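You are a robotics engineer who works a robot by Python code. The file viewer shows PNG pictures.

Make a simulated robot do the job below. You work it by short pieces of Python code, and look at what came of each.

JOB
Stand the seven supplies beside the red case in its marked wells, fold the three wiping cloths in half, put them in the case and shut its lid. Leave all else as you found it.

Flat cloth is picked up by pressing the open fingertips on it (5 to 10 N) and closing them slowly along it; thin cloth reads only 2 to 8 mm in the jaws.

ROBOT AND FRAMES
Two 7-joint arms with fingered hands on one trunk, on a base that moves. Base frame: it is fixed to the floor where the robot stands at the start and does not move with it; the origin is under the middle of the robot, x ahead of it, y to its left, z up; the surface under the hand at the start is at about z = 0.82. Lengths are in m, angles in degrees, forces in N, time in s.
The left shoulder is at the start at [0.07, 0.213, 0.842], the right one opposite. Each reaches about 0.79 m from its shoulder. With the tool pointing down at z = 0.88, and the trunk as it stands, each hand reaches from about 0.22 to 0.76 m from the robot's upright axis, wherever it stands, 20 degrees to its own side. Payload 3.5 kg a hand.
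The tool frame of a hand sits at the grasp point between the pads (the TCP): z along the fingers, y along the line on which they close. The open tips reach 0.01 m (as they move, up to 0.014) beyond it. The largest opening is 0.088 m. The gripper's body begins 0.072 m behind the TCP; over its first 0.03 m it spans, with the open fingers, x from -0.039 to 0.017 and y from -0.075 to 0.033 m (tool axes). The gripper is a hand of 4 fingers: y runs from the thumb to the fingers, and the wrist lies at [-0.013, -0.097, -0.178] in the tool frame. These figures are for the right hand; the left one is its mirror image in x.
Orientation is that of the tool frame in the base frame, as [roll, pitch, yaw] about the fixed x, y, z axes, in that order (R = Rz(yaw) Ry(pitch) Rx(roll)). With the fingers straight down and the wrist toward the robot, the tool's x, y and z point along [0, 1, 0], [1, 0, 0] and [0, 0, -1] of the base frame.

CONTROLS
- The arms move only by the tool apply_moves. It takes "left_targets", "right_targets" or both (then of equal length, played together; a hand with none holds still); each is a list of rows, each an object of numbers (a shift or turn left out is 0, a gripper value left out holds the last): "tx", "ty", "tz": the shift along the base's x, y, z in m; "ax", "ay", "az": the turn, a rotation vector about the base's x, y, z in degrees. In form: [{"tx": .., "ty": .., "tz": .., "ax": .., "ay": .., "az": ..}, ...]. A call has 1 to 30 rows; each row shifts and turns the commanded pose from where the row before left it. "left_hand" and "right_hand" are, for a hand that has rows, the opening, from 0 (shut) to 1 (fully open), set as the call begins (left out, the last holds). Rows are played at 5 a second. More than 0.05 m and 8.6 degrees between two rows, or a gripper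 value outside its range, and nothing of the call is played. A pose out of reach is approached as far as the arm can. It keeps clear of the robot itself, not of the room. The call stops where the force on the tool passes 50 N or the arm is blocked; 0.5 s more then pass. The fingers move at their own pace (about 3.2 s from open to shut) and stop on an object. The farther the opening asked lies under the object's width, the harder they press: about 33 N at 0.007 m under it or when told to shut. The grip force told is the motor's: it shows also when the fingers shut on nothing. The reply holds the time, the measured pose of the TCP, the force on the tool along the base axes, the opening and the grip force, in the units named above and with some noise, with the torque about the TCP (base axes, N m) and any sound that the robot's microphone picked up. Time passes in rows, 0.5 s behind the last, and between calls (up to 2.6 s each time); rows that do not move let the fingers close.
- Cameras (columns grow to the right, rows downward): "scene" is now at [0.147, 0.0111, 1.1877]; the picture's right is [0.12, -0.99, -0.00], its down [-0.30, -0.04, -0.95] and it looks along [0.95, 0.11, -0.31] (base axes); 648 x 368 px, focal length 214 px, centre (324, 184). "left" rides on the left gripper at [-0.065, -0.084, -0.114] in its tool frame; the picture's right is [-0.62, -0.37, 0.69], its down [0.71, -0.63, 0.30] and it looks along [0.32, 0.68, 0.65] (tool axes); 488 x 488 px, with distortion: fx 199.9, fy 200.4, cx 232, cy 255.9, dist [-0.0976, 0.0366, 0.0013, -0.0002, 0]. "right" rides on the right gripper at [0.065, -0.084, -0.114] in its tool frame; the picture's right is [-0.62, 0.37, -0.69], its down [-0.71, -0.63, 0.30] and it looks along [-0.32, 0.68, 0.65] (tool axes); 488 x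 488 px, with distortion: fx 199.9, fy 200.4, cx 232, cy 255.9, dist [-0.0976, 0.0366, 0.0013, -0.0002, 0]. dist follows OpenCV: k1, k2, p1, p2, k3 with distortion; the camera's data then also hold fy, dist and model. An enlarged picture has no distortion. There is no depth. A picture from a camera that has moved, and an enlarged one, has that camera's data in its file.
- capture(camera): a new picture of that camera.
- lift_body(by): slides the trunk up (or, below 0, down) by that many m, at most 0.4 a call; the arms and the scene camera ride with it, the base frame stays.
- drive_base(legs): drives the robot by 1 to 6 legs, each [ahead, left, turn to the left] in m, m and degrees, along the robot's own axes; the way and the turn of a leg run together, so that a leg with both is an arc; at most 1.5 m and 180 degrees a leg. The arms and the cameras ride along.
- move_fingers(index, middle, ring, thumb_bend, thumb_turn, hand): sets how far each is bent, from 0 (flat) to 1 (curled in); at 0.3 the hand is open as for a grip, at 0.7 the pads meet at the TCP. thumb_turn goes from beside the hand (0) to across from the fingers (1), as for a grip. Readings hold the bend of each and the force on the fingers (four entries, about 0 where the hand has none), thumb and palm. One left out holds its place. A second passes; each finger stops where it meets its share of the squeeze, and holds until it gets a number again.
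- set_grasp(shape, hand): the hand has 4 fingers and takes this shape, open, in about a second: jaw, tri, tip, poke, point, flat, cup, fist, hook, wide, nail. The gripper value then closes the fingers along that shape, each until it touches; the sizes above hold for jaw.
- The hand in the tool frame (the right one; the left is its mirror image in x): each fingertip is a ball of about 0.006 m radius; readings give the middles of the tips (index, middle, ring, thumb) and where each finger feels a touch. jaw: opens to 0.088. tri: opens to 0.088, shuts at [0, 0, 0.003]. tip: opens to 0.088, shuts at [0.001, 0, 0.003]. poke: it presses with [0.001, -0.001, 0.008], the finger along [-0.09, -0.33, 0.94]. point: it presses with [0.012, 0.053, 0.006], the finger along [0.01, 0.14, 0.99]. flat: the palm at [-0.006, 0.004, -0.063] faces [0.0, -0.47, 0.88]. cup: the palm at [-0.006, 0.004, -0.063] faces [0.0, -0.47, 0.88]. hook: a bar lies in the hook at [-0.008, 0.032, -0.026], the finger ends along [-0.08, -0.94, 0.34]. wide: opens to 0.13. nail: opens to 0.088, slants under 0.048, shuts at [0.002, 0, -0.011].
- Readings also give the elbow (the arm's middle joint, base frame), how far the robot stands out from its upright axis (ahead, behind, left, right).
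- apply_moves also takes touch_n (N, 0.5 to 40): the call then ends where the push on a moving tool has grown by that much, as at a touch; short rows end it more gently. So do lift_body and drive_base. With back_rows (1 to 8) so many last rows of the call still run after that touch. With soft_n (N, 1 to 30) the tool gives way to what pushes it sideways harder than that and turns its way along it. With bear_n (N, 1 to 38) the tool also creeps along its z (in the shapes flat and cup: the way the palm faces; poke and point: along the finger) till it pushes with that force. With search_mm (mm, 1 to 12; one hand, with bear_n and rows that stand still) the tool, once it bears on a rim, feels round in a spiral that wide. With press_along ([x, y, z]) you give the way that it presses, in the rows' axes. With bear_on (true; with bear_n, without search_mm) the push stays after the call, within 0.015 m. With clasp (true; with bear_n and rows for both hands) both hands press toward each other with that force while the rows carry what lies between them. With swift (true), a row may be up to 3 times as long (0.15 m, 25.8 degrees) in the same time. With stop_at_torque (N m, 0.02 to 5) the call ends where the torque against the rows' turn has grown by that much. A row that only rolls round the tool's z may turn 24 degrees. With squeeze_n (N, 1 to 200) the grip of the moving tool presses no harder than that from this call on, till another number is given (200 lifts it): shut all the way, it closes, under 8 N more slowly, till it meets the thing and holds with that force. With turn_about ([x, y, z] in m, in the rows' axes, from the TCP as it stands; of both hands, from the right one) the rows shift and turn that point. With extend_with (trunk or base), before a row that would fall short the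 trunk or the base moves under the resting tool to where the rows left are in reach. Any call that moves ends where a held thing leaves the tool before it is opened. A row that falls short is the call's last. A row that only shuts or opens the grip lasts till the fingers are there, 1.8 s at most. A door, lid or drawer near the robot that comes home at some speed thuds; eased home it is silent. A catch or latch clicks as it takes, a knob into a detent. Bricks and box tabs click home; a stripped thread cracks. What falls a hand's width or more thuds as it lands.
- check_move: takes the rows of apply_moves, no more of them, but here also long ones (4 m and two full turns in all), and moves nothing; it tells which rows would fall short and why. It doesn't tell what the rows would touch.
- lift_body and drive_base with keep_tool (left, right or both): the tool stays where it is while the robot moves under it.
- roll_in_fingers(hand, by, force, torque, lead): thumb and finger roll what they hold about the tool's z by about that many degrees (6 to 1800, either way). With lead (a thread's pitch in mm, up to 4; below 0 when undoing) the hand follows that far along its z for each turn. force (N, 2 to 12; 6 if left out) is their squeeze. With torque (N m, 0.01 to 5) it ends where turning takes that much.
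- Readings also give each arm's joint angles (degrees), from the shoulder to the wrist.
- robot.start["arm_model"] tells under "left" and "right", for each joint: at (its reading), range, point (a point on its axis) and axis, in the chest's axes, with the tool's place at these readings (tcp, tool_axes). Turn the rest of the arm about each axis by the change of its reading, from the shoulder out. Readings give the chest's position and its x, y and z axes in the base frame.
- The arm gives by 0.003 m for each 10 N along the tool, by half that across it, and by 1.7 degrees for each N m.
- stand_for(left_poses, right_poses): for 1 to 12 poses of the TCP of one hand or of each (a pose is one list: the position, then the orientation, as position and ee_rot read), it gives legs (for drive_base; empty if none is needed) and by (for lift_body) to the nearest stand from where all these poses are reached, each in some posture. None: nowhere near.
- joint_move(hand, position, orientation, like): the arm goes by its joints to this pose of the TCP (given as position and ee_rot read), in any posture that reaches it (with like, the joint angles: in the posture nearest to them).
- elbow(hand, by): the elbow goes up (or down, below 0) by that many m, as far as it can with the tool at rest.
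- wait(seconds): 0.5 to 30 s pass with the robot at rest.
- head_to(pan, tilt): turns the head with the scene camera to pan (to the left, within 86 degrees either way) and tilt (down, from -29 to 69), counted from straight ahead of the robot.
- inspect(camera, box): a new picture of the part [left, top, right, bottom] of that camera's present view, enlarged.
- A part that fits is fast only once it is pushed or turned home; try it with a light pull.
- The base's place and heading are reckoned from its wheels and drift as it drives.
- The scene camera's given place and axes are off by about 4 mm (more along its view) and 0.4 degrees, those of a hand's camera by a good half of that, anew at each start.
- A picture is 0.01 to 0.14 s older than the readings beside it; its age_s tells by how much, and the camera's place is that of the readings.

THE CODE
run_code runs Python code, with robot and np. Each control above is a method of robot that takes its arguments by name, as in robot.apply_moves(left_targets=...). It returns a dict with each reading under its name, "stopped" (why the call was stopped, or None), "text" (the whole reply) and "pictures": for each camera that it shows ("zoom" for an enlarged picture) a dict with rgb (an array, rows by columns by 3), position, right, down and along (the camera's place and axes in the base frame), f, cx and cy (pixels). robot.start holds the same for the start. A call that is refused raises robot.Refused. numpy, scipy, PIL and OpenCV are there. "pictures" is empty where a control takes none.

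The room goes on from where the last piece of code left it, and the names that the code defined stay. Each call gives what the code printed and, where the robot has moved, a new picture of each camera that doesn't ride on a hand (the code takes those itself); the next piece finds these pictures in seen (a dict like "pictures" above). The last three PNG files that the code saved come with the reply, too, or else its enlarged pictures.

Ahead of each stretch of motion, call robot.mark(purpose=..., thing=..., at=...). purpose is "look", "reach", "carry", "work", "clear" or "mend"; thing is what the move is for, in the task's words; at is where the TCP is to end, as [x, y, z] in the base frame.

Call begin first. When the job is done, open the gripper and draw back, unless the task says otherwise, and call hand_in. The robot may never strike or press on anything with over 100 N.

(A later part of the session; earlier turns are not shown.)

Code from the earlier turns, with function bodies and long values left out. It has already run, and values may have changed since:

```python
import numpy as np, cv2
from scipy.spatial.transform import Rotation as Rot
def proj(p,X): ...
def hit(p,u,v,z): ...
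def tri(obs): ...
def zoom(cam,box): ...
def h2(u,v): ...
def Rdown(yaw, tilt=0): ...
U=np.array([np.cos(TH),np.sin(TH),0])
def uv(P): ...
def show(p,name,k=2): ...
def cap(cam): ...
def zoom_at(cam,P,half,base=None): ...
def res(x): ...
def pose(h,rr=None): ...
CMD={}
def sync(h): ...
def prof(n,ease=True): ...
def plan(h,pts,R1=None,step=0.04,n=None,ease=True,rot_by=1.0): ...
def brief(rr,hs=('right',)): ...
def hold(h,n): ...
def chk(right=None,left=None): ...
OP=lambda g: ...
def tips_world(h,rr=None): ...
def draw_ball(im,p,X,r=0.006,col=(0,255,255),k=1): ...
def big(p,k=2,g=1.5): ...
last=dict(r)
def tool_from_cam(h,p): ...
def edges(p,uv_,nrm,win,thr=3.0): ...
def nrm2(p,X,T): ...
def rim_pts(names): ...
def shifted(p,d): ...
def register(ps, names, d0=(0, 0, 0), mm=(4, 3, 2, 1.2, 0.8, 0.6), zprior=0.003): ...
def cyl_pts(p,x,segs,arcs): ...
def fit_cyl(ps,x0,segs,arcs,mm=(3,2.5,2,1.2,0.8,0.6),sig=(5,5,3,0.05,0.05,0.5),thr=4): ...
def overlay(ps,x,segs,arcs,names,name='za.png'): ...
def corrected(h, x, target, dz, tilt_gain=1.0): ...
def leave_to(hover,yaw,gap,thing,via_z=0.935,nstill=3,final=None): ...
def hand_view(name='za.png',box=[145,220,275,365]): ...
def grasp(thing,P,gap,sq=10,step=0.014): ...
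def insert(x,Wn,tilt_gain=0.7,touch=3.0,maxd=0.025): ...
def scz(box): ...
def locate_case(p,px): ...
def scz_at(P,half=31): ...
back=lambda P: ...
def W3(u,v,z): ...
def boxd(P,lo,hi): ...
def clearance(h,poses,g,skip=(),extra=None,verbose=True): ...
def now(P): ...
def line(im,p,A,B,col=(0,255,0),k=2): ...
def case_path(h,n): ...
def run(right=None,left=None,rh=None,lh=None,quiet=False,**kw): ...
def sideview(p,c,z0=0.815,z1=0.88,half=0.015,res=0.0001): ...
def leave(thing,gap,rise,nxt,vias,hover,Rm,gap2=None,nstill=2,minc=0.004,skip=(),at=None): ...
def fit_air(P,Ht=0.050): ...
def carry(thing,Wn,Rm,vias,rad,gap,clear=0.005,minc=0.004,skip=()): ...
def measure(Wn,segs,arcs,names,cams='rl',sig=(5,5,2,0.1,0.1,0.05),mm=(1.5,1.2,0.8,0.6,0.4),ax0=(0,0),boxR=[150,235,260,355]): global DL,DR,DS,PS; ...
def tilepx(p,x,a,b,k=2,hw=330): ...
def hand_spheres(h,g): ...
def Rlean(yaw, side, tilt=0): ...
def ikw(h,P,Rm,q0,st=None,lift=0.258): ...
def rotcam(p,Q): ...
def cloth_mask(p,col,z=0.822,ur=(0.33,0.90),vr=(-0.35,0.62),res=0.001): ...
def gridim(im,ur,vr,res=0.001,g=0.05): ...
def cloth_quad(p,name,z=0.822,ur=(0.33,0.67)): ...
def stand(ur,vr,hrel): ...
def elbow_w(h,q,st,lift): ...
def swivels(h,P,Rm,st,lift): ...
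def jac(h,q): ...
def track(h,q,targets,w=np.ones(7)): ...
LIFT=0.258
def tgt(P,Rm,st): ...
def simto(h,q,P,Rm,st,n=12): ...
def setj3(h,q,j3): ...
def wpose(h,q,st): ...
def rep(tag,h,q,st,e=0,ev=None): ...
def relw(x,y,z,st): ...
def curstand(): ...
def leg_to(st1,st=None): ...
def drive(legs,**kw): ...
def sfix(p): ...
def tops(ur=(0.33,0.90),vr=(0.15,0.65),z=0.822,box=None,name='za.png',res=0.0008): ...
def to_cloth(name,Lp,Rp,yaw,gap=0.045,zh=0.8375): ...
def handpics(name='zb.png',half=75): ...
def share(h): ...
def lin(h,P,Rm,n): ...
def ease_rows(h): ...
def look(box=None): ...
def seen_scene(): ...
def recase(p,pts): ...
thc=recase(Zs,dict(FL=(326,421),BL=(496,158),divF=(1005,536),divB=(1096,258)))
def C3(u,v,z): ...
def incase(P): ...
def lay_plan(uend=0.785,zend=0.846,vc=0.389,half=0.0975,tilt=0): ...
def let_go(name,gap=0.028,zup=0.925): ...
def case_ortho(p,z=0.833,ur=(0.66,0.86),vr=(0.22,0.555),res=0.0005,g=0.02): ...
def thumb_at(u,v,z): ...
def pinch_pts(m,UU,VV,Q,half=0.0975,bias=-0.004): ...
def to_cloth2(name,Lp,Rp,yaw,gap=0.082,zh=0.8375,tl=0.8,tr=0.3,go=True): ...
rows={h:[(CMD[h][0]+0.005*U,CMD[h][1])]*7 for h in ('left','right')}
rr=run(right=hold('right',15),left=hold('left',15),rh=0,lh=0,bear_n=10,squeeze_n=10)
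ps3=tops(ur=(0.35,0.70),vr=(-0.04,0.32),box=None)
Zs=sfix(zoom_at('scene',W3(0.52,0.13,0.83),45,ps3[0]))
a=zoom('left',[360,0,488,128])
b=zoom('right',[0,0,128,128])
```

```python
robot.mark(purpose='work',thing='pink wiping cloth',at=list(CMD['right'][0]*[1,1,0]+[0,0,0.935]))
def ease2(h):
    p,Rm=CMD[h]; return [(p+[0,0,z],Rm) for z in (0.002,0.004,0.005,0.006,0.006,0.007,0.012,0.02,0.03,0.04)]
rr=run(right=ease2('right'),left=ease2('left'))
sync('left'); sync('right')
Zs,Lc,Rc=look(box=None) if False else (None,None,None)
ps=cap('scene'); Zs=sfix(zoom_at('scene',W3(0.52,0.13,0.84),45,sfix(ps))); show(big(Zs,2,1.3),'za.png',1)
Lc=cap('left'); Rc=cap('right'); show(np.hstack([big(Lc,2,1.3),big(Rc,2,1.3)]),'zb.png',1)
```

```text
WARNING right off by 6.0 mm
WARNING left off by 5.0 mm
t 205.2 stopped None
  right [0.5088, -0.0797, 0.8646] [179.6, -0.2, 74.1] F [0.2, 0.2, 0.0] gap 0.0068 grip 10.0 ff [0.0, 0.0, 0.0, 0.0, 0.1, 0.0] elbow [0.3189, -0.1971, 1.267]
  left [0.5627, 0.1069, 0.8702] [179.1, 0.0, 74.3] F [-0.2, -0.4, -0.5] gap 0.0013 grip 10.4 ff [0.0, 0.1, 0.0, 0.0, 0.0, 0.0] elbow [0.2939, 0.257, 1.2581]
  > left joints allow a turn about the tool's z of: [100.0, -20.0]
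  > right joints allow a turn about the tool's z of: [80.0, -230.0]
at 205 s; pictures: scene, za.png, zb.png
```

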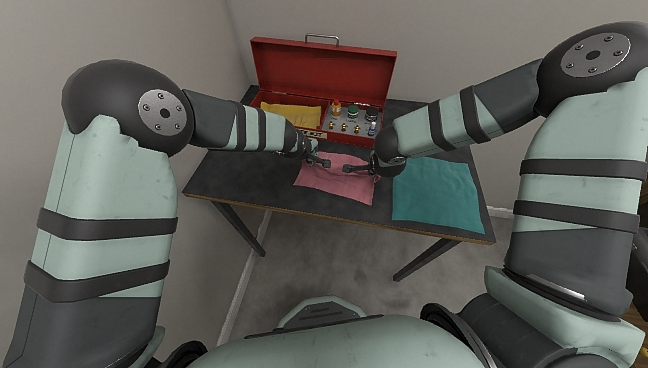

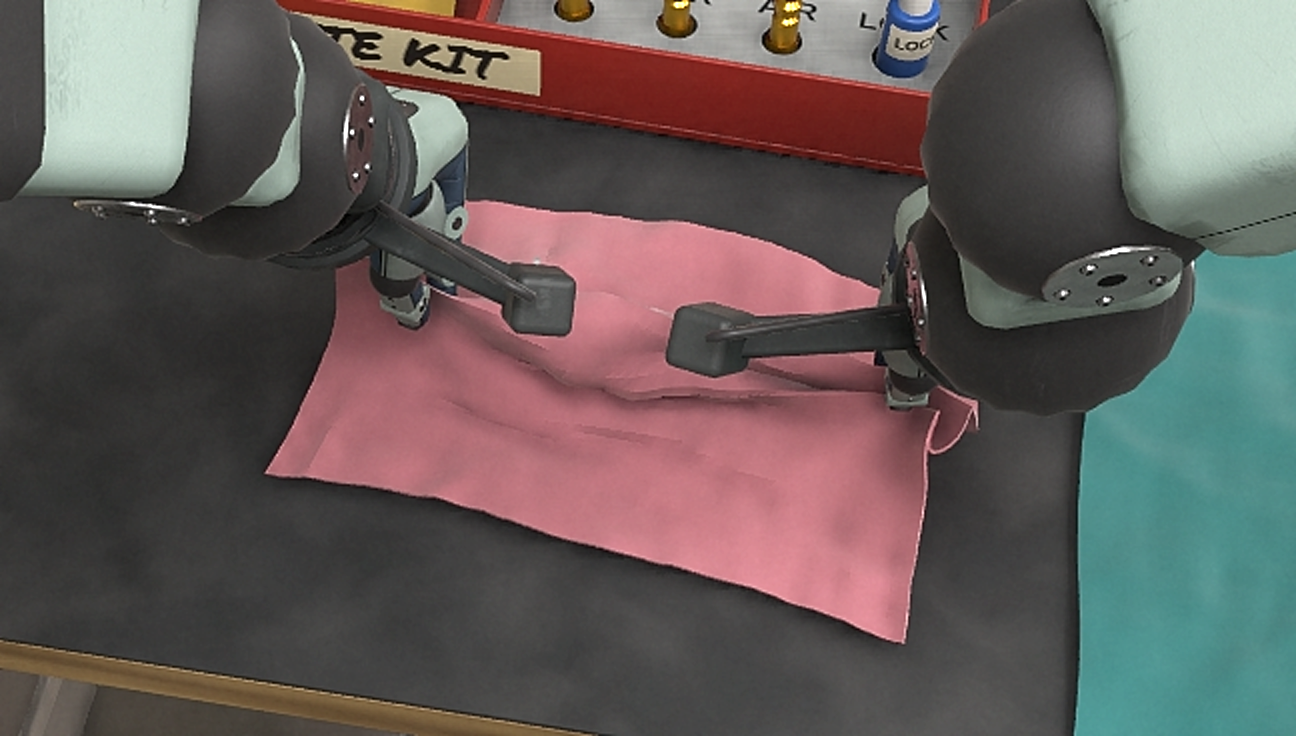

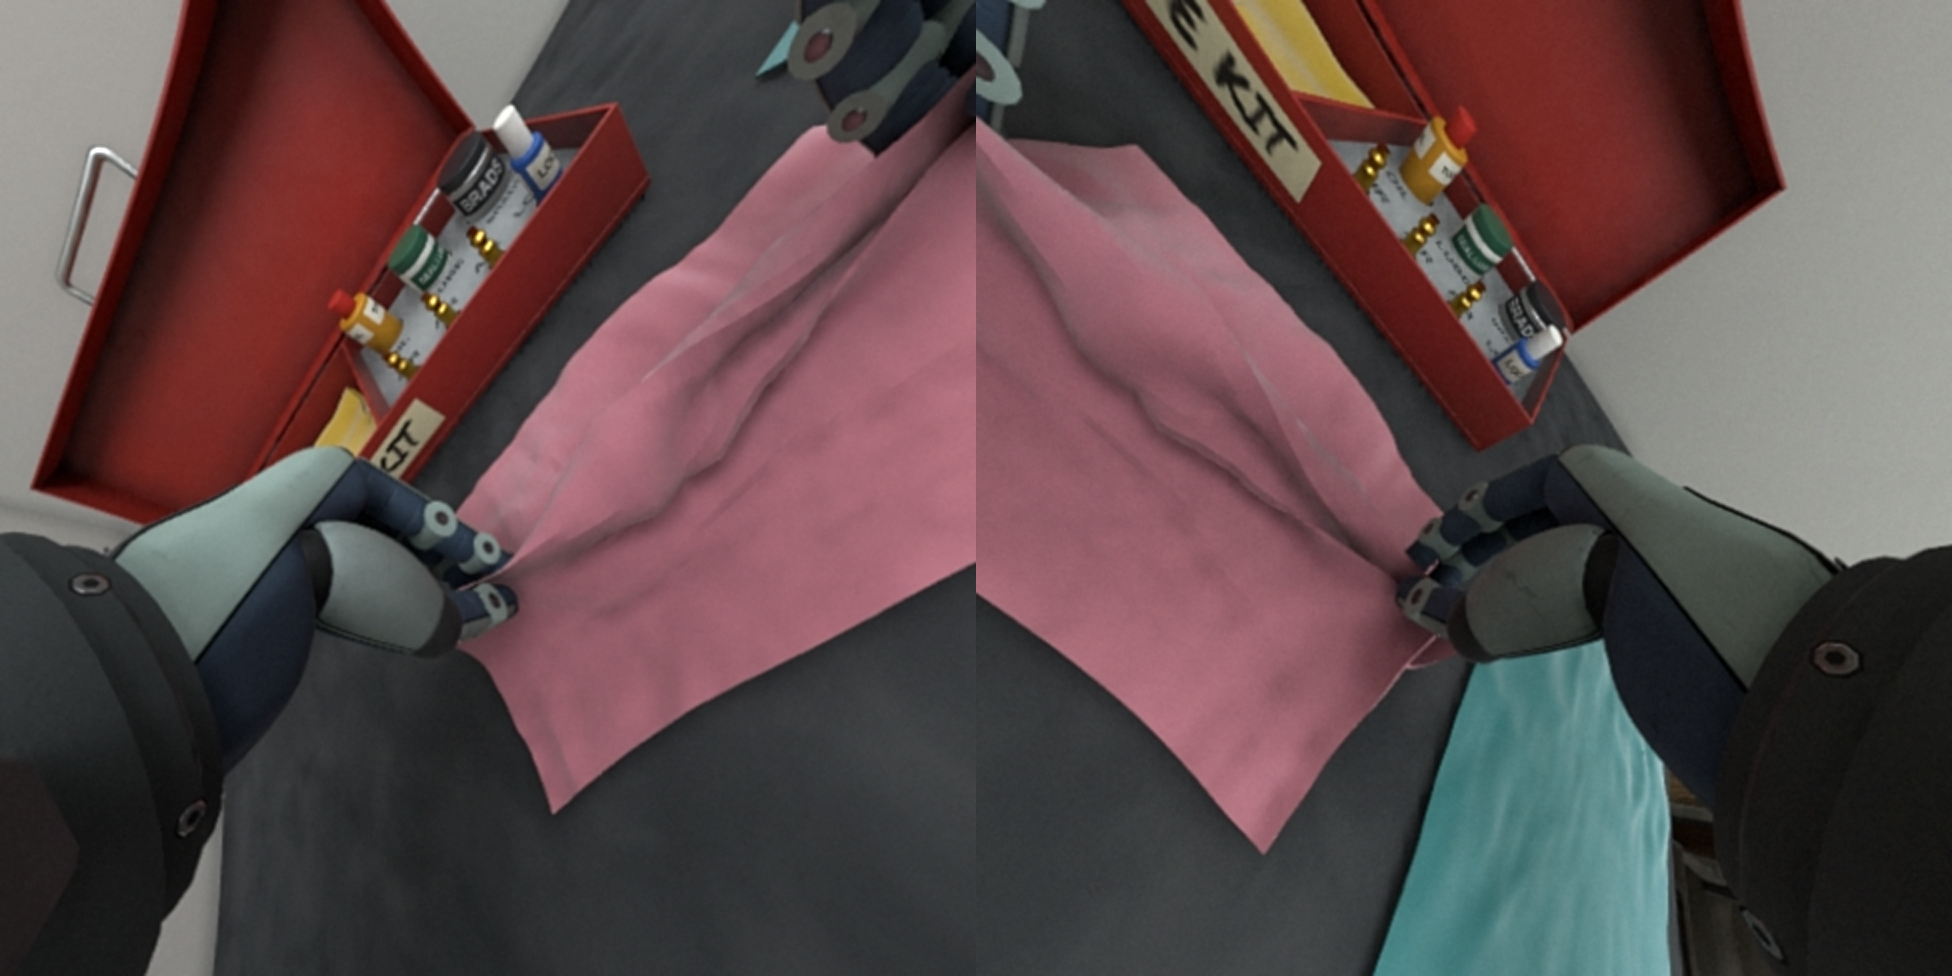

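```python
print(thc, incase(CMD['left'][0]), incase(CMD['right'][0]))
def carry_plan(u0=0.525,vc=0.385,half=0.0968,ztop=0.958,zend=0.925,n=16):
    out={}
    for h,sg in (('left',1),('right',-1)):
        c=incase(CMD[h][0]); v1=vc+sg*half
        out[h]=plan(h,[C3(c[0]-0.003,c[1]+0.004,0.915),C3(c[0]-0.008,c[1]+0.04,ztop-0.004),C3(u0-0.018,(c[1]+v1)/2,ztop),C3(u0-0.016,v1-0.03,ztop-0.002),C3(u0,v1,zend+0.012)],Rdown(-12.6+thc),n=n)
    return out
Pc=carry_plan()
print([round(float(np.linalg.norm(a[0]-b[0])),4) for a,b in zip(Pc['left'],Pc['right'])])
print([round(float(a[0][2]-b[0][2]),4) for a,b in zip(Pc['left'],Pc['right'])])
for h in Pc: clearance(h,Pc[h],0.0)
st=curstand(); q=np.array(last['left_joint angles'])
qs=track('left',q,[tgt(p,Rm,st) for p,Rm in Pc['left']]); print('elbow v',[round(float(uv(elbow_w('left',x,st,LIFT))[1]),3) for x in qs]); print(qs[-1].round(0))
chk(right=Pc['right'],left=Pc['left'])
# reach at the end of the lay-in, from the stand 0.2 further in
dv=C3(0.725,0.385,0)-C3(0.525,0.385,0)
chk(right=[Pc['right'][-1],(C3(0.81,0.288,0.855)-dv,Rdown(-12.6+thc))],left=[Pc['left'][-1],(C3(0.81,0.482,0.855)-dv,Rdown(-12.6+thc))])
```

```text
-3.50691691660997 [0.5311 0.231  0.8702] [0.5311 0.0368 0.8646]
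[0.1943, 0.1944, 0.1948, 0.1965, 0.1973, 0.1976, 0.1971, 0.1967, 0.1962, 0.1957, 0.1953, 0.1948, 0.1942, 0.1938, 0.1937, 0.1936]
[0.0055, 0.0053, 0.0049, 0.0038, 0.0024, 0.0003, 0.0002, 0.0001, 0.0, -0.0, -0.0, -0.0, -0.0002, -0.0002, -0.0001, 0.0]
left clearance mm (row): {}
right clearance mm (row): {}
elbow v [0.313, 0.314, 0.316, 0.322, 0.332, 0.347, 0.362, 0.377, 0.392, 0.405, 0.417, 0.428, 0.438, 0.443, 0.446, 0.447]
[129.  16.  13.  77.   2. -21. -33.]
every row is in reach
left fingertips at the last pose, as now bent (base frame): [[0.624, 0.341, 0.934], [0.634, 0.356, 0.936], [0.629, 0.371, 0.992], [0.618, 0.351, 0.935]]
right fingertips at the last pose, as now bent (base frame): [[0.582, 0.167, 0.933], [0.577, 0.155, 0.934], [0.563, 0.145, 0.991], [0.569, 0.166, 0.936]]
every row is in reach
left fingertips at the last pose, as now bent (base frame): [[0.706, 0.318, 0.852], [0.715, 0.333, 0.854], [0.71, 0.348, 0.91], [0.699, 0.328, 0.853]]
right fingertips at the last pose, as now bent (base frame): [[0.663, 0.143, 0.851], [0.658, 0.131, 0.852], [0.644, 0.121, 0.909], [0.65, 0.142, 0.854]]
at 205 s; pictures: scene
```

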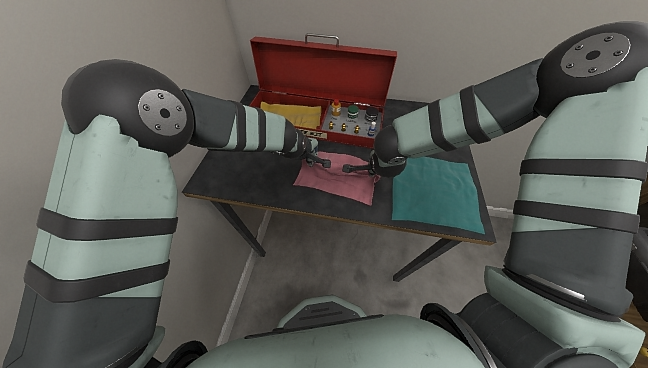

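```python
def both_plan(mids,half1,yaw,n,tilt=0):
    """both hands as one rigid pair: mids are points for their middle"""
    pl,pr=CMD['left'][0],CMD['right'][0]; m0=(pl+pr)/2; d0=(pl-pr)/2
    a=np.radians(-12.6+yaw); d1=half1*np.array([-np.sin(a),np.cos(a),0])
    CMD['mid']=(m0,np.eye(3)); M=plan('mid',mids,n=n); del CMD['mid']; s_=prof(n,True); R1=Rdown(-12.6+yaw,tilt); out={}
    for h,sg in (('left',1),('right',-1)):
        R0=CMD[h][1]; rv=Rot.from_matrix(R1@R0.T).as_rotvec()
        out[h]=[(m_[0]+sg*(d0*(1-a)+d1*a),Rot.from_rotvec(rv*a).as_matrix()@R0) for m_,a in zip(M,s_)]
    return out
c=incase((CMD['left'][0]+CMD['right'][0])/2); u0=0.525; vc=0.385; ztop=0.958
Pc=both_plan([C3(c[0]-0.003,c[1]+0.004,0.915),C3(c[0]-0.008,c[1]+0.04,ztop-0.004),C3(u0-0.015,(c[1]+vc)/2,ztop),C3(u0-0.012,vc-0.035,ztop-0.002),C3(u0,vc,0.937)],0.0968,thc,16)
print([round(float(np.linalg.norm(a[0]-b[0])),4) for a,b in zip(Pc['left'],Pc['right'])])
robot.mark(purpose='carry',thing='pink wiping cloth',at=list(Pc['right'][-1][0]))
rr=run(right=Pc['right'],left=Pc['left'])
def look2(P,half=48):
    ps=sfix(cap('scene')); Zs=sfix(zoom_at('scene',P,half,ps)); show(big(Zs,2,1.3),'za.png',1)
    Lc=cap('left'); Rc=cap('right'); show(np.hstack([big(Lc,2,1.3),big(Rc,2,1.3)]),'zb.png',1); return Zs,Lc,Rc
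Zs,Lc,Rc=look2(C3(0.56,0.385,0.88))
```

```text
[0.1943, 0.1943, 0.1942, 0.1942, 0.1941, 0.194, 0.194, 0.1939, 0.1939, 0.1938, 0.1938, 0.1937, 0.1937, 0.1936, 0.1936, 0.1936]
t 209.6 stopped None
  right [0.5732, 0.1629, 0.9364] [-180.0, 0.3, 74.0] F [0.6, 0.1, 0.3] gap 0.0068 grip 9.8 ff [0.1, 0.0, 0.1, 0.0, 0.0, 0.0] elbow [0.3088, 0.0091, 1.242]
  left [0.6266, 0.3496, 0.9373] [-179.9, -0.1, 74.0] F [-0.1, -0.5, -0.2] gap 0.0013 grip 10.3 ff [0.1, 0.0, 0.0, 0.0, 0.1, 0.0] elbow [0.275, 0.3951, 1.2619]
  > left joints allow a turn about the tool's z of: [60.0, -50.0]
  > right joints allow a turn about the tool's z of: [0.0, -140.0]
at 210 s; pictures: scene, za.png, zb.png
```

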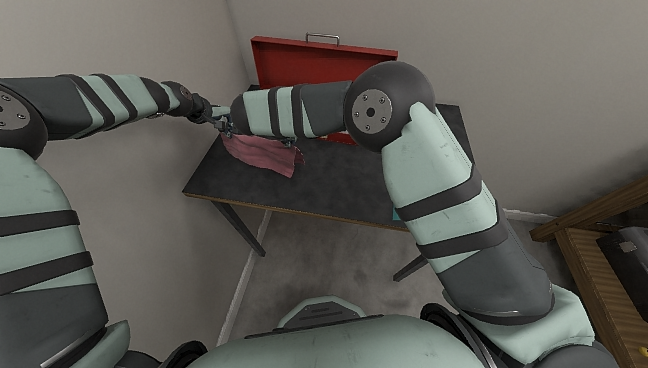

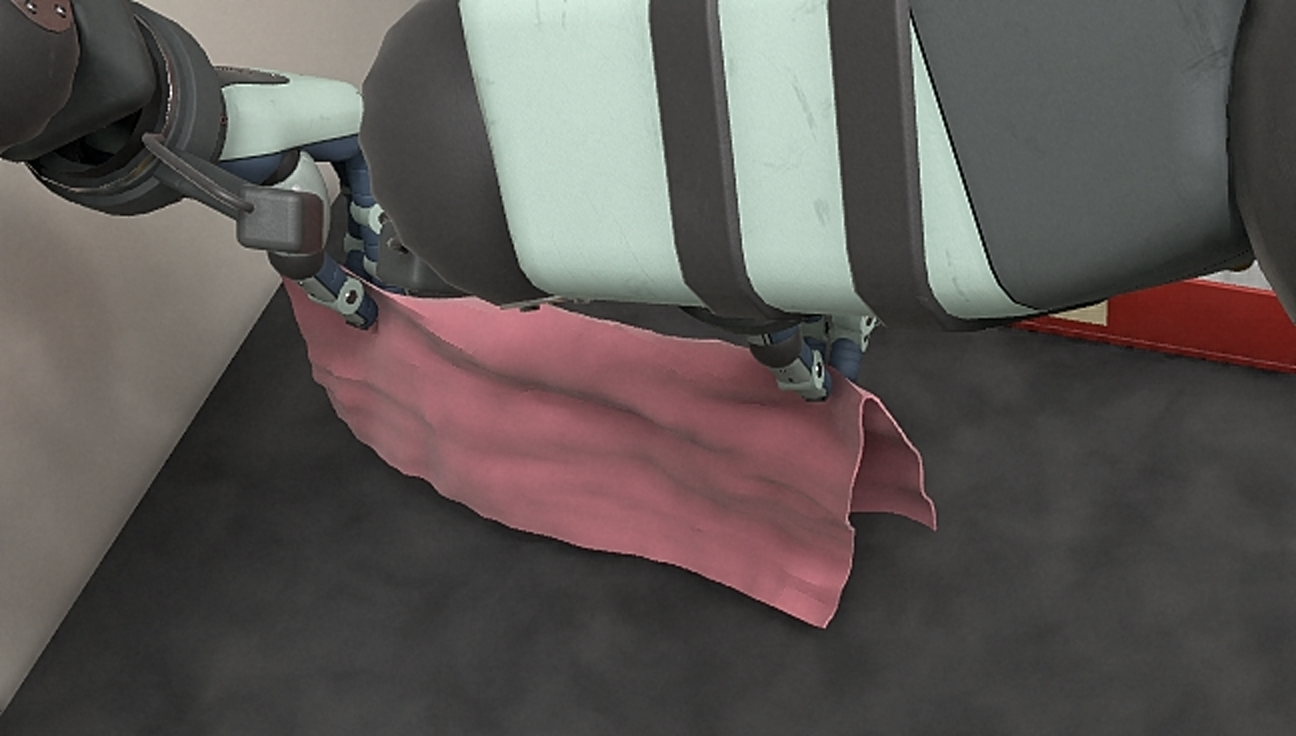

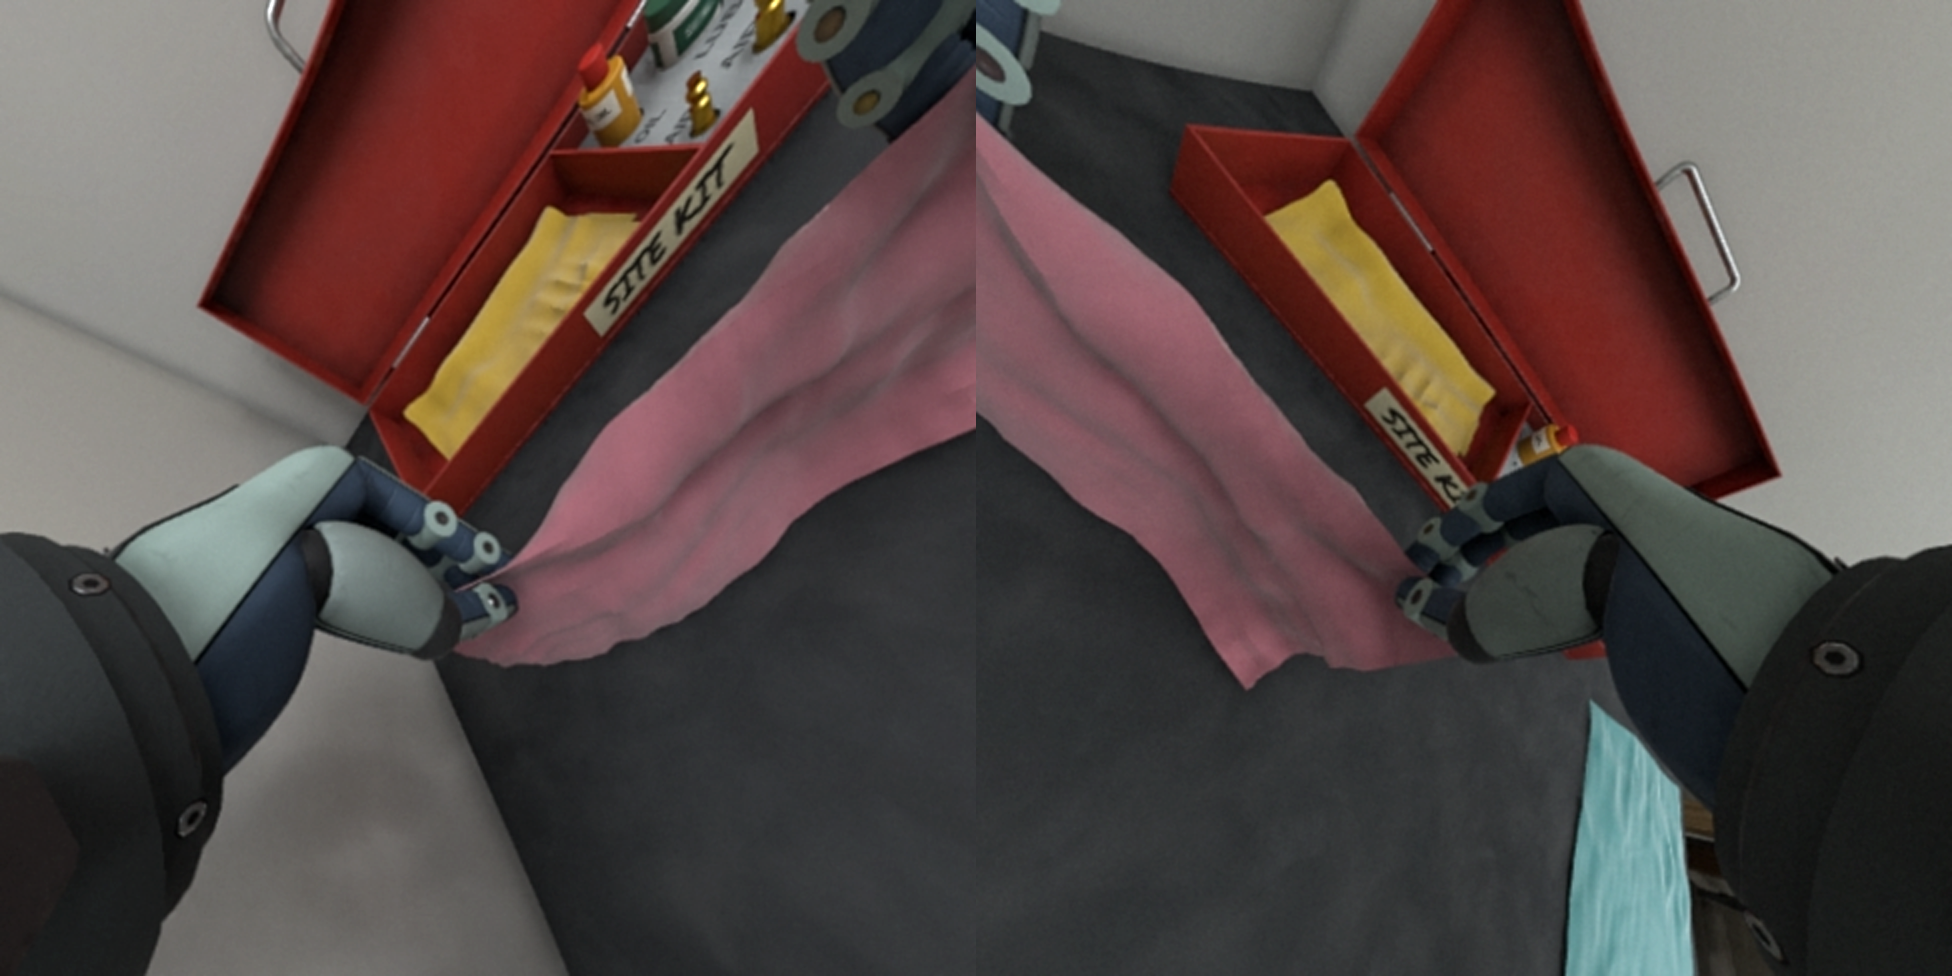

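```python
ps=sfix(cap('scene')); Zs=sfix(zoom_at('scene',C3(0.53,0.385,0.87),32,ps)); show(big(Zs,2,1.5),'za.png',1)
Lc=cap('left'); Rc=cap('right'); show(np.hstack([big(Lc,2,1.5),big(Rc,2,1.5)]),'zb.png',1)
```

```text
at 210 s; pictures: za.png, zb.png
```

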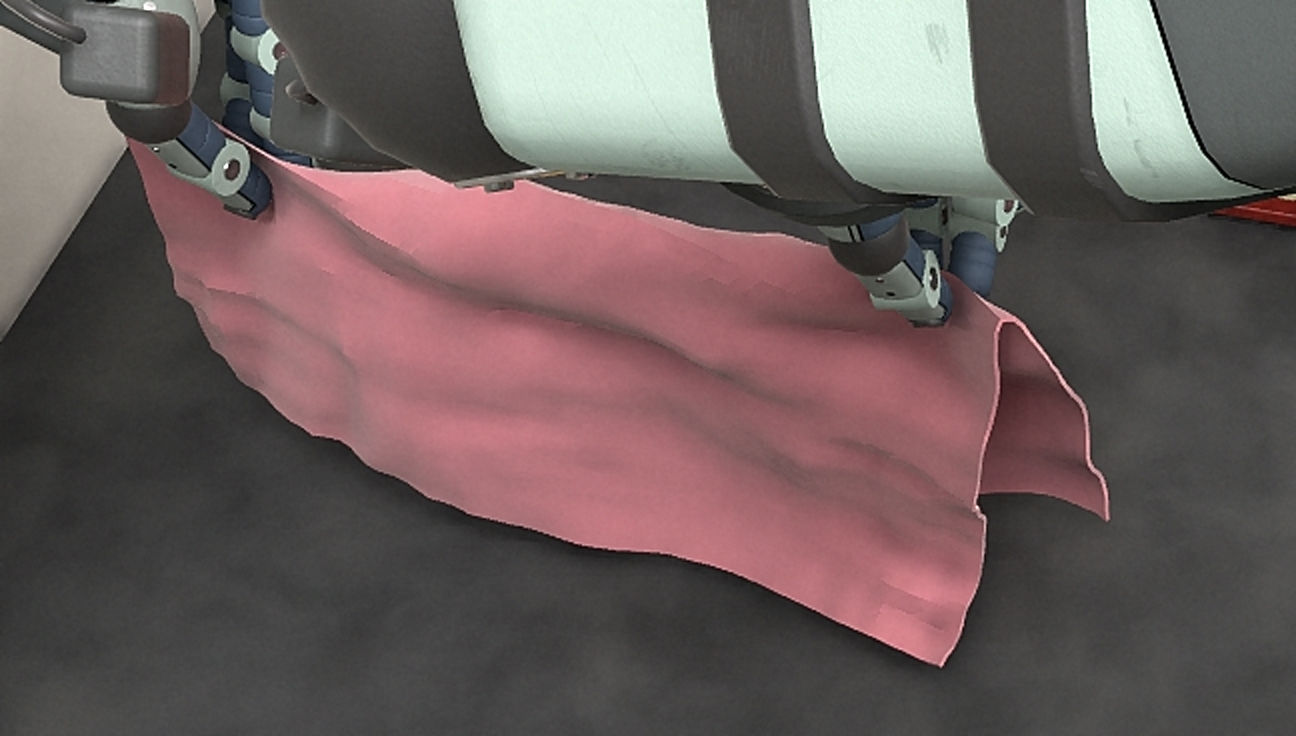

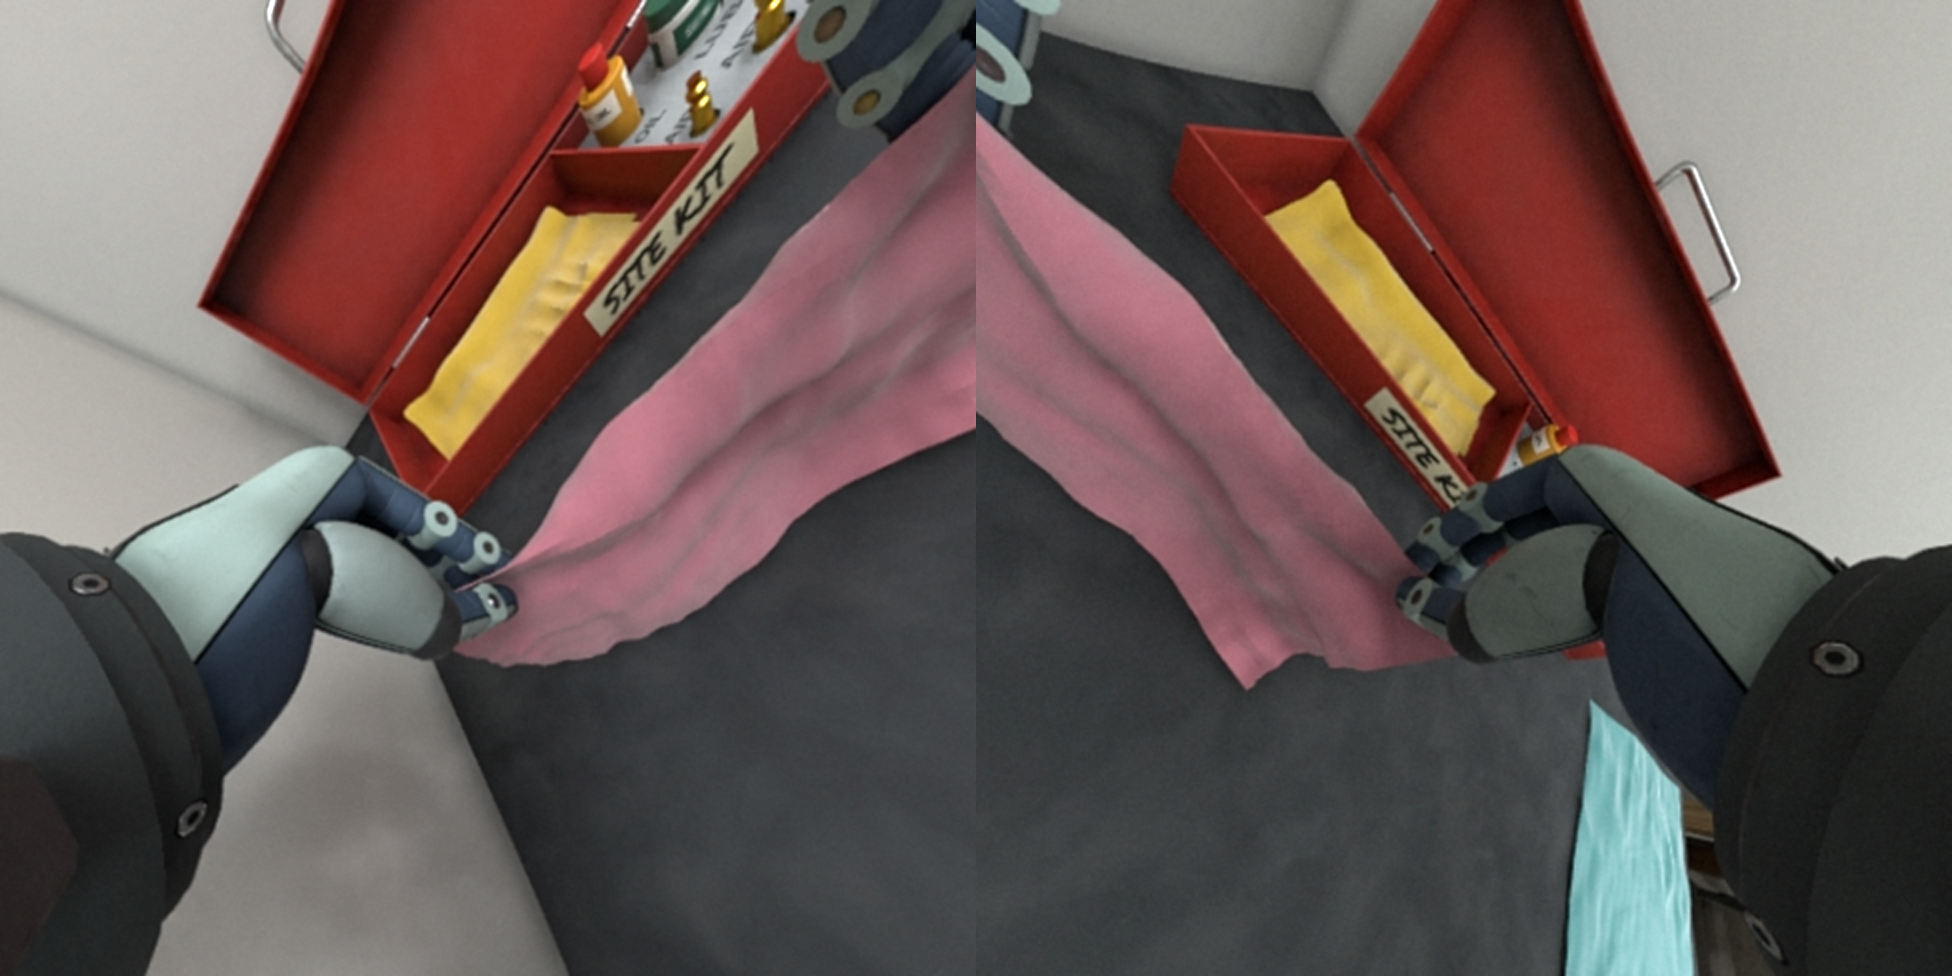

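```python
im=big(Zs,2,1.5).copy()
def P2(p,X): 
    q=proj(p,X)[0]; return (int(round(q[0]*2+.5)),int(round(q[1]*2+.5)))
for v_ in (0.26,0.51):
    cv2.line(im,P2(Zs,C3(0.525,v_,0.945)),P2(Zs,C3(0.525,v_,0.82)),(0,255,0),1)
    cv2.line(im,P2(Zs,C3(0.46,v_,0.82)),P2(Zs,C3(0.60,v_,0.82)),(0,255,255),1)
cv2.line(im,P2(Zs,C3(0.525,0.26,0.82)),P2(Zs,C3(0.525,0.51,0.82)),(0,255,0),1)
cv2.line(im,P2(Zs,C3(0.525,0.26,0.945)),P2(Zs,C3(0.525,0.51,0.945)),(0,255,0),1)
show(im,'za.png',1)
X,r_=tri([(Zs,*h2(943,666)),(Rc,*h2(1248-976,689))]); print('near right corner',incase(X),r_)
X,r_=tri([(Zs,*h2(978,510)),(Rc,*h2(1325-976,657))]); print('kink',incase(X),r_)
for z in (0.822,0.835,0.85): print(z,'far right corner',incase(hit(Zs,*h2(1109,519),z)))
for z in (0.92,0.93,0.94): print(z,'apex right',incase(hit(Zs,*h2(1005,318),z)))
X,r_=tri([(Zs,*h2(310,432)),(Lc,*h2(620,645))]); print('left bump',incase(X),r_)
X,r_=tri([(Zs,*h2(178,290)),(Lc,*h2(505,664))]); print('left bump2',incase(X),r_)
```

```text
near right corner [0.482  0.2877 0.8288] [0.0023, 0.0023]
kink [0.5041 0.2797 0.8731] [0.0015, 0.0015]
0.822 far right corner [0.5464 0.2601 0.822 ]
0.835 far right corner [0.5365 0.2562 0.835 ]
0.85 far right corner [0.5251 0.2517 0.85  ]
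0.92 apex right [0.5301 0.2757 0.92  ]
0.93 apex right [0.5212 0.2717 0.93  ]
0.94 apex right [0.5124 0.2678 0.94  ]
left bump [0.4999 0.479  0.8571] [0.002, 0.002]
left bump2 [0.5243 0.5274 0.8775] [0.0006, 0.0006]
at 210 s; pictures: za.png
```

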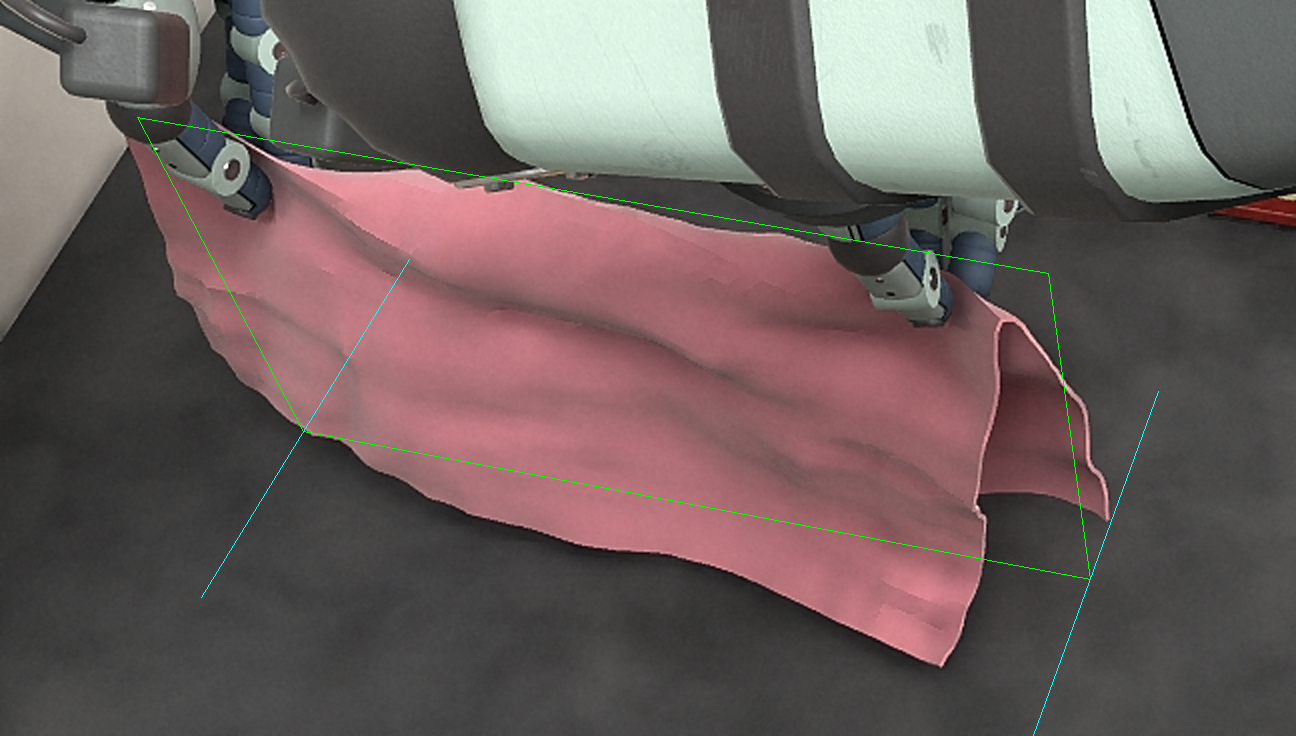

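```python
Pd=both_plan([C3(0.537,0.385,0.915)],0.0968,thc,3)
robot.mark(purpose='carry',thing='pink wiping cloth',at=list(C3(0.737,0.288,0.915)))
rr=run(right=Pd['right'],left=Pd['left'],quiet=True)
st=curstand(); dv=C3(0.735,0.385,0)-C3(0.537,0.385,0); leg=leg_to((st[0]+dv[0],st[1]+dv[1],st[2])); print(leg)
drive([leg])
print(incase(CMD['left'][0]),incase(CMD['right'][0]))
Zs,Lc,Rc=look2(C3(0.73,0.36,0.87),62)
```

```text
[0.18408694352877683, -0.07291088548517917, 0.0]
t 220.3 stopped None
  left [0.8295, 0.2885, 0.9152] [180.0, -0.1, 73.9] F [0.1, -0.6, -0.1] gap 0.0011 grip 10.6 ff [0.0, 0.0, 0.1, 0.0, 0.1, 0.0] elbow [0.4809, 0.3339, 1.2439]
  right [0.7752, 0.1027, 0.914] [-180.0, 0.4, 73.9] F [-0.1, 0.0, 0.2] gap 0.0068 grip 10.2 ff [0.0, 0.0, 0.1, 0.0, 0.0, 0.0] elbow [0.52, -0.0548, 1.2132]
 stand uv [0.1782 0.0685] 17.5 [0.1882, 0.0265, 4.9] left elbow [0.3965 0.4308 1.2439]
[0.7371 0.4795 0.9152] [0.7364 0.2859 0.914 ]
at 220 s; pictures: scene, za.png, zb.png
```

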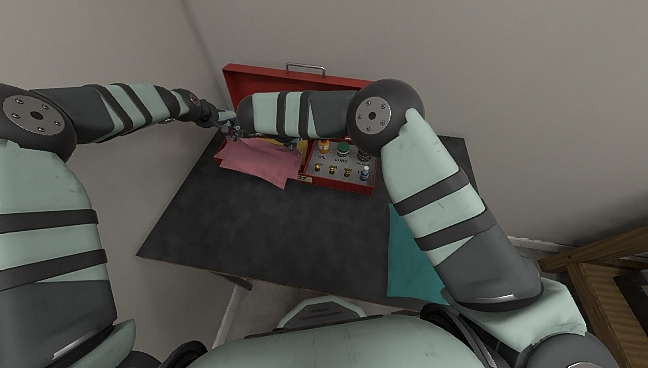

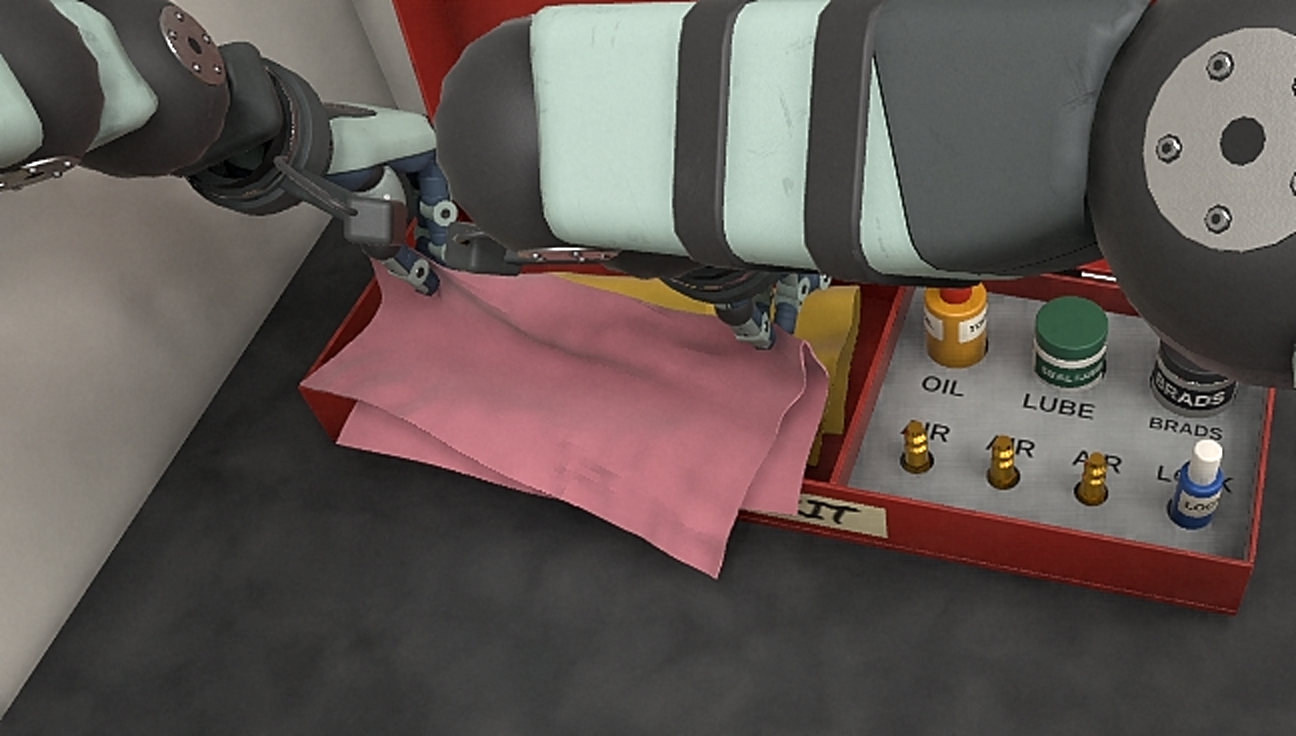

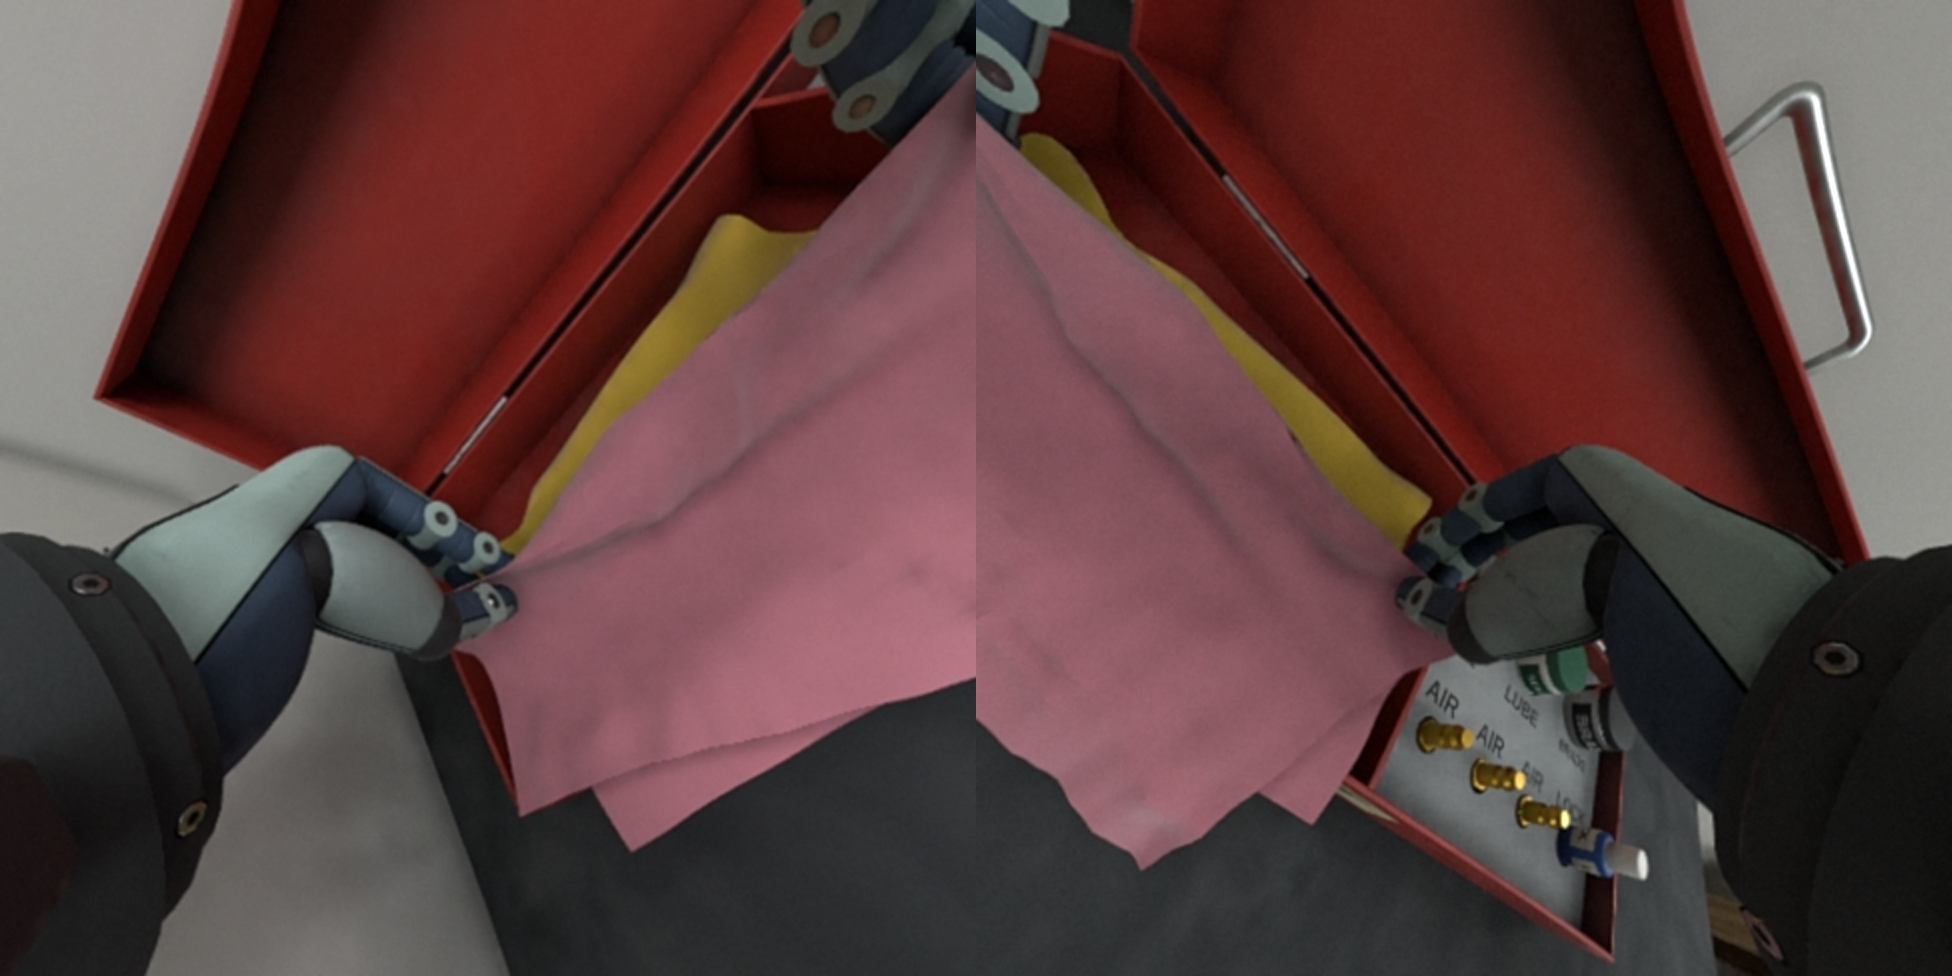

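```python
thc=recase(Zs,dict(FL=(300,386),divF=(833,486),FR=(1254,565)))
obs=dict(TL=[(Zs,*h2(302,384)),(Lc,*h2(521,816))],LL=[(Zs,*h2(337,444)),(Lc,*h2(632,851))],
         TR=[(Zs,*h2(717,578)),(Rc,*h2(1143-976,870))],LR=[(Zs,*h2(797,514)),(Rc,*h2(1311-976,824))])
K={}
for k,o in obs.items():
    X,r_=tri(o); K[k]=incase(X); print(k,K[k],r_)
print('left',K['TL']-K['LL'],np.linalg.norm((K['TL']-K['LL'])[:2]),'right',K['TR']-K['LR'],np.linalg.norm((K['TR']-K['LR'])[:2]))
print('edges',np.linalg.norm(K['TL']-K['TR']),np.linalg.norm(K['LL']-K['LR']))
print(incase(CMD['left'][0]),incase(CMD['right'][0]))
```

```text
case turn -3.52 res [[-0.7, 1.5], [2.6, -0.5], [-1.9, -1.0]] compartment centre [0.7652 0.3705 0.    ]
TL [0.6706 0.5343 0.8784] [0.0011, 0.0011]
LL [0.6453 0.5054 0.8657] [0.0007, 0.0007]
TR [0.6253 0.2886 0.8428] [0.0017, 0.0017]
LR [0.6569 0.2533 0.8675] [0.0014, 0.0014]
left [0.0253 0.0289 0.0127] 0.03841823769714008 right [-0.0316  0.0353 -0.0247] 0.04735386036870107
edges 0.25241159077162034 0.2523840491395297
[0.7358 0.4796 0.9152] [0.7352 0.2861 0.914 ]
at 220 s; pictures: none, as the robot has not moved
```

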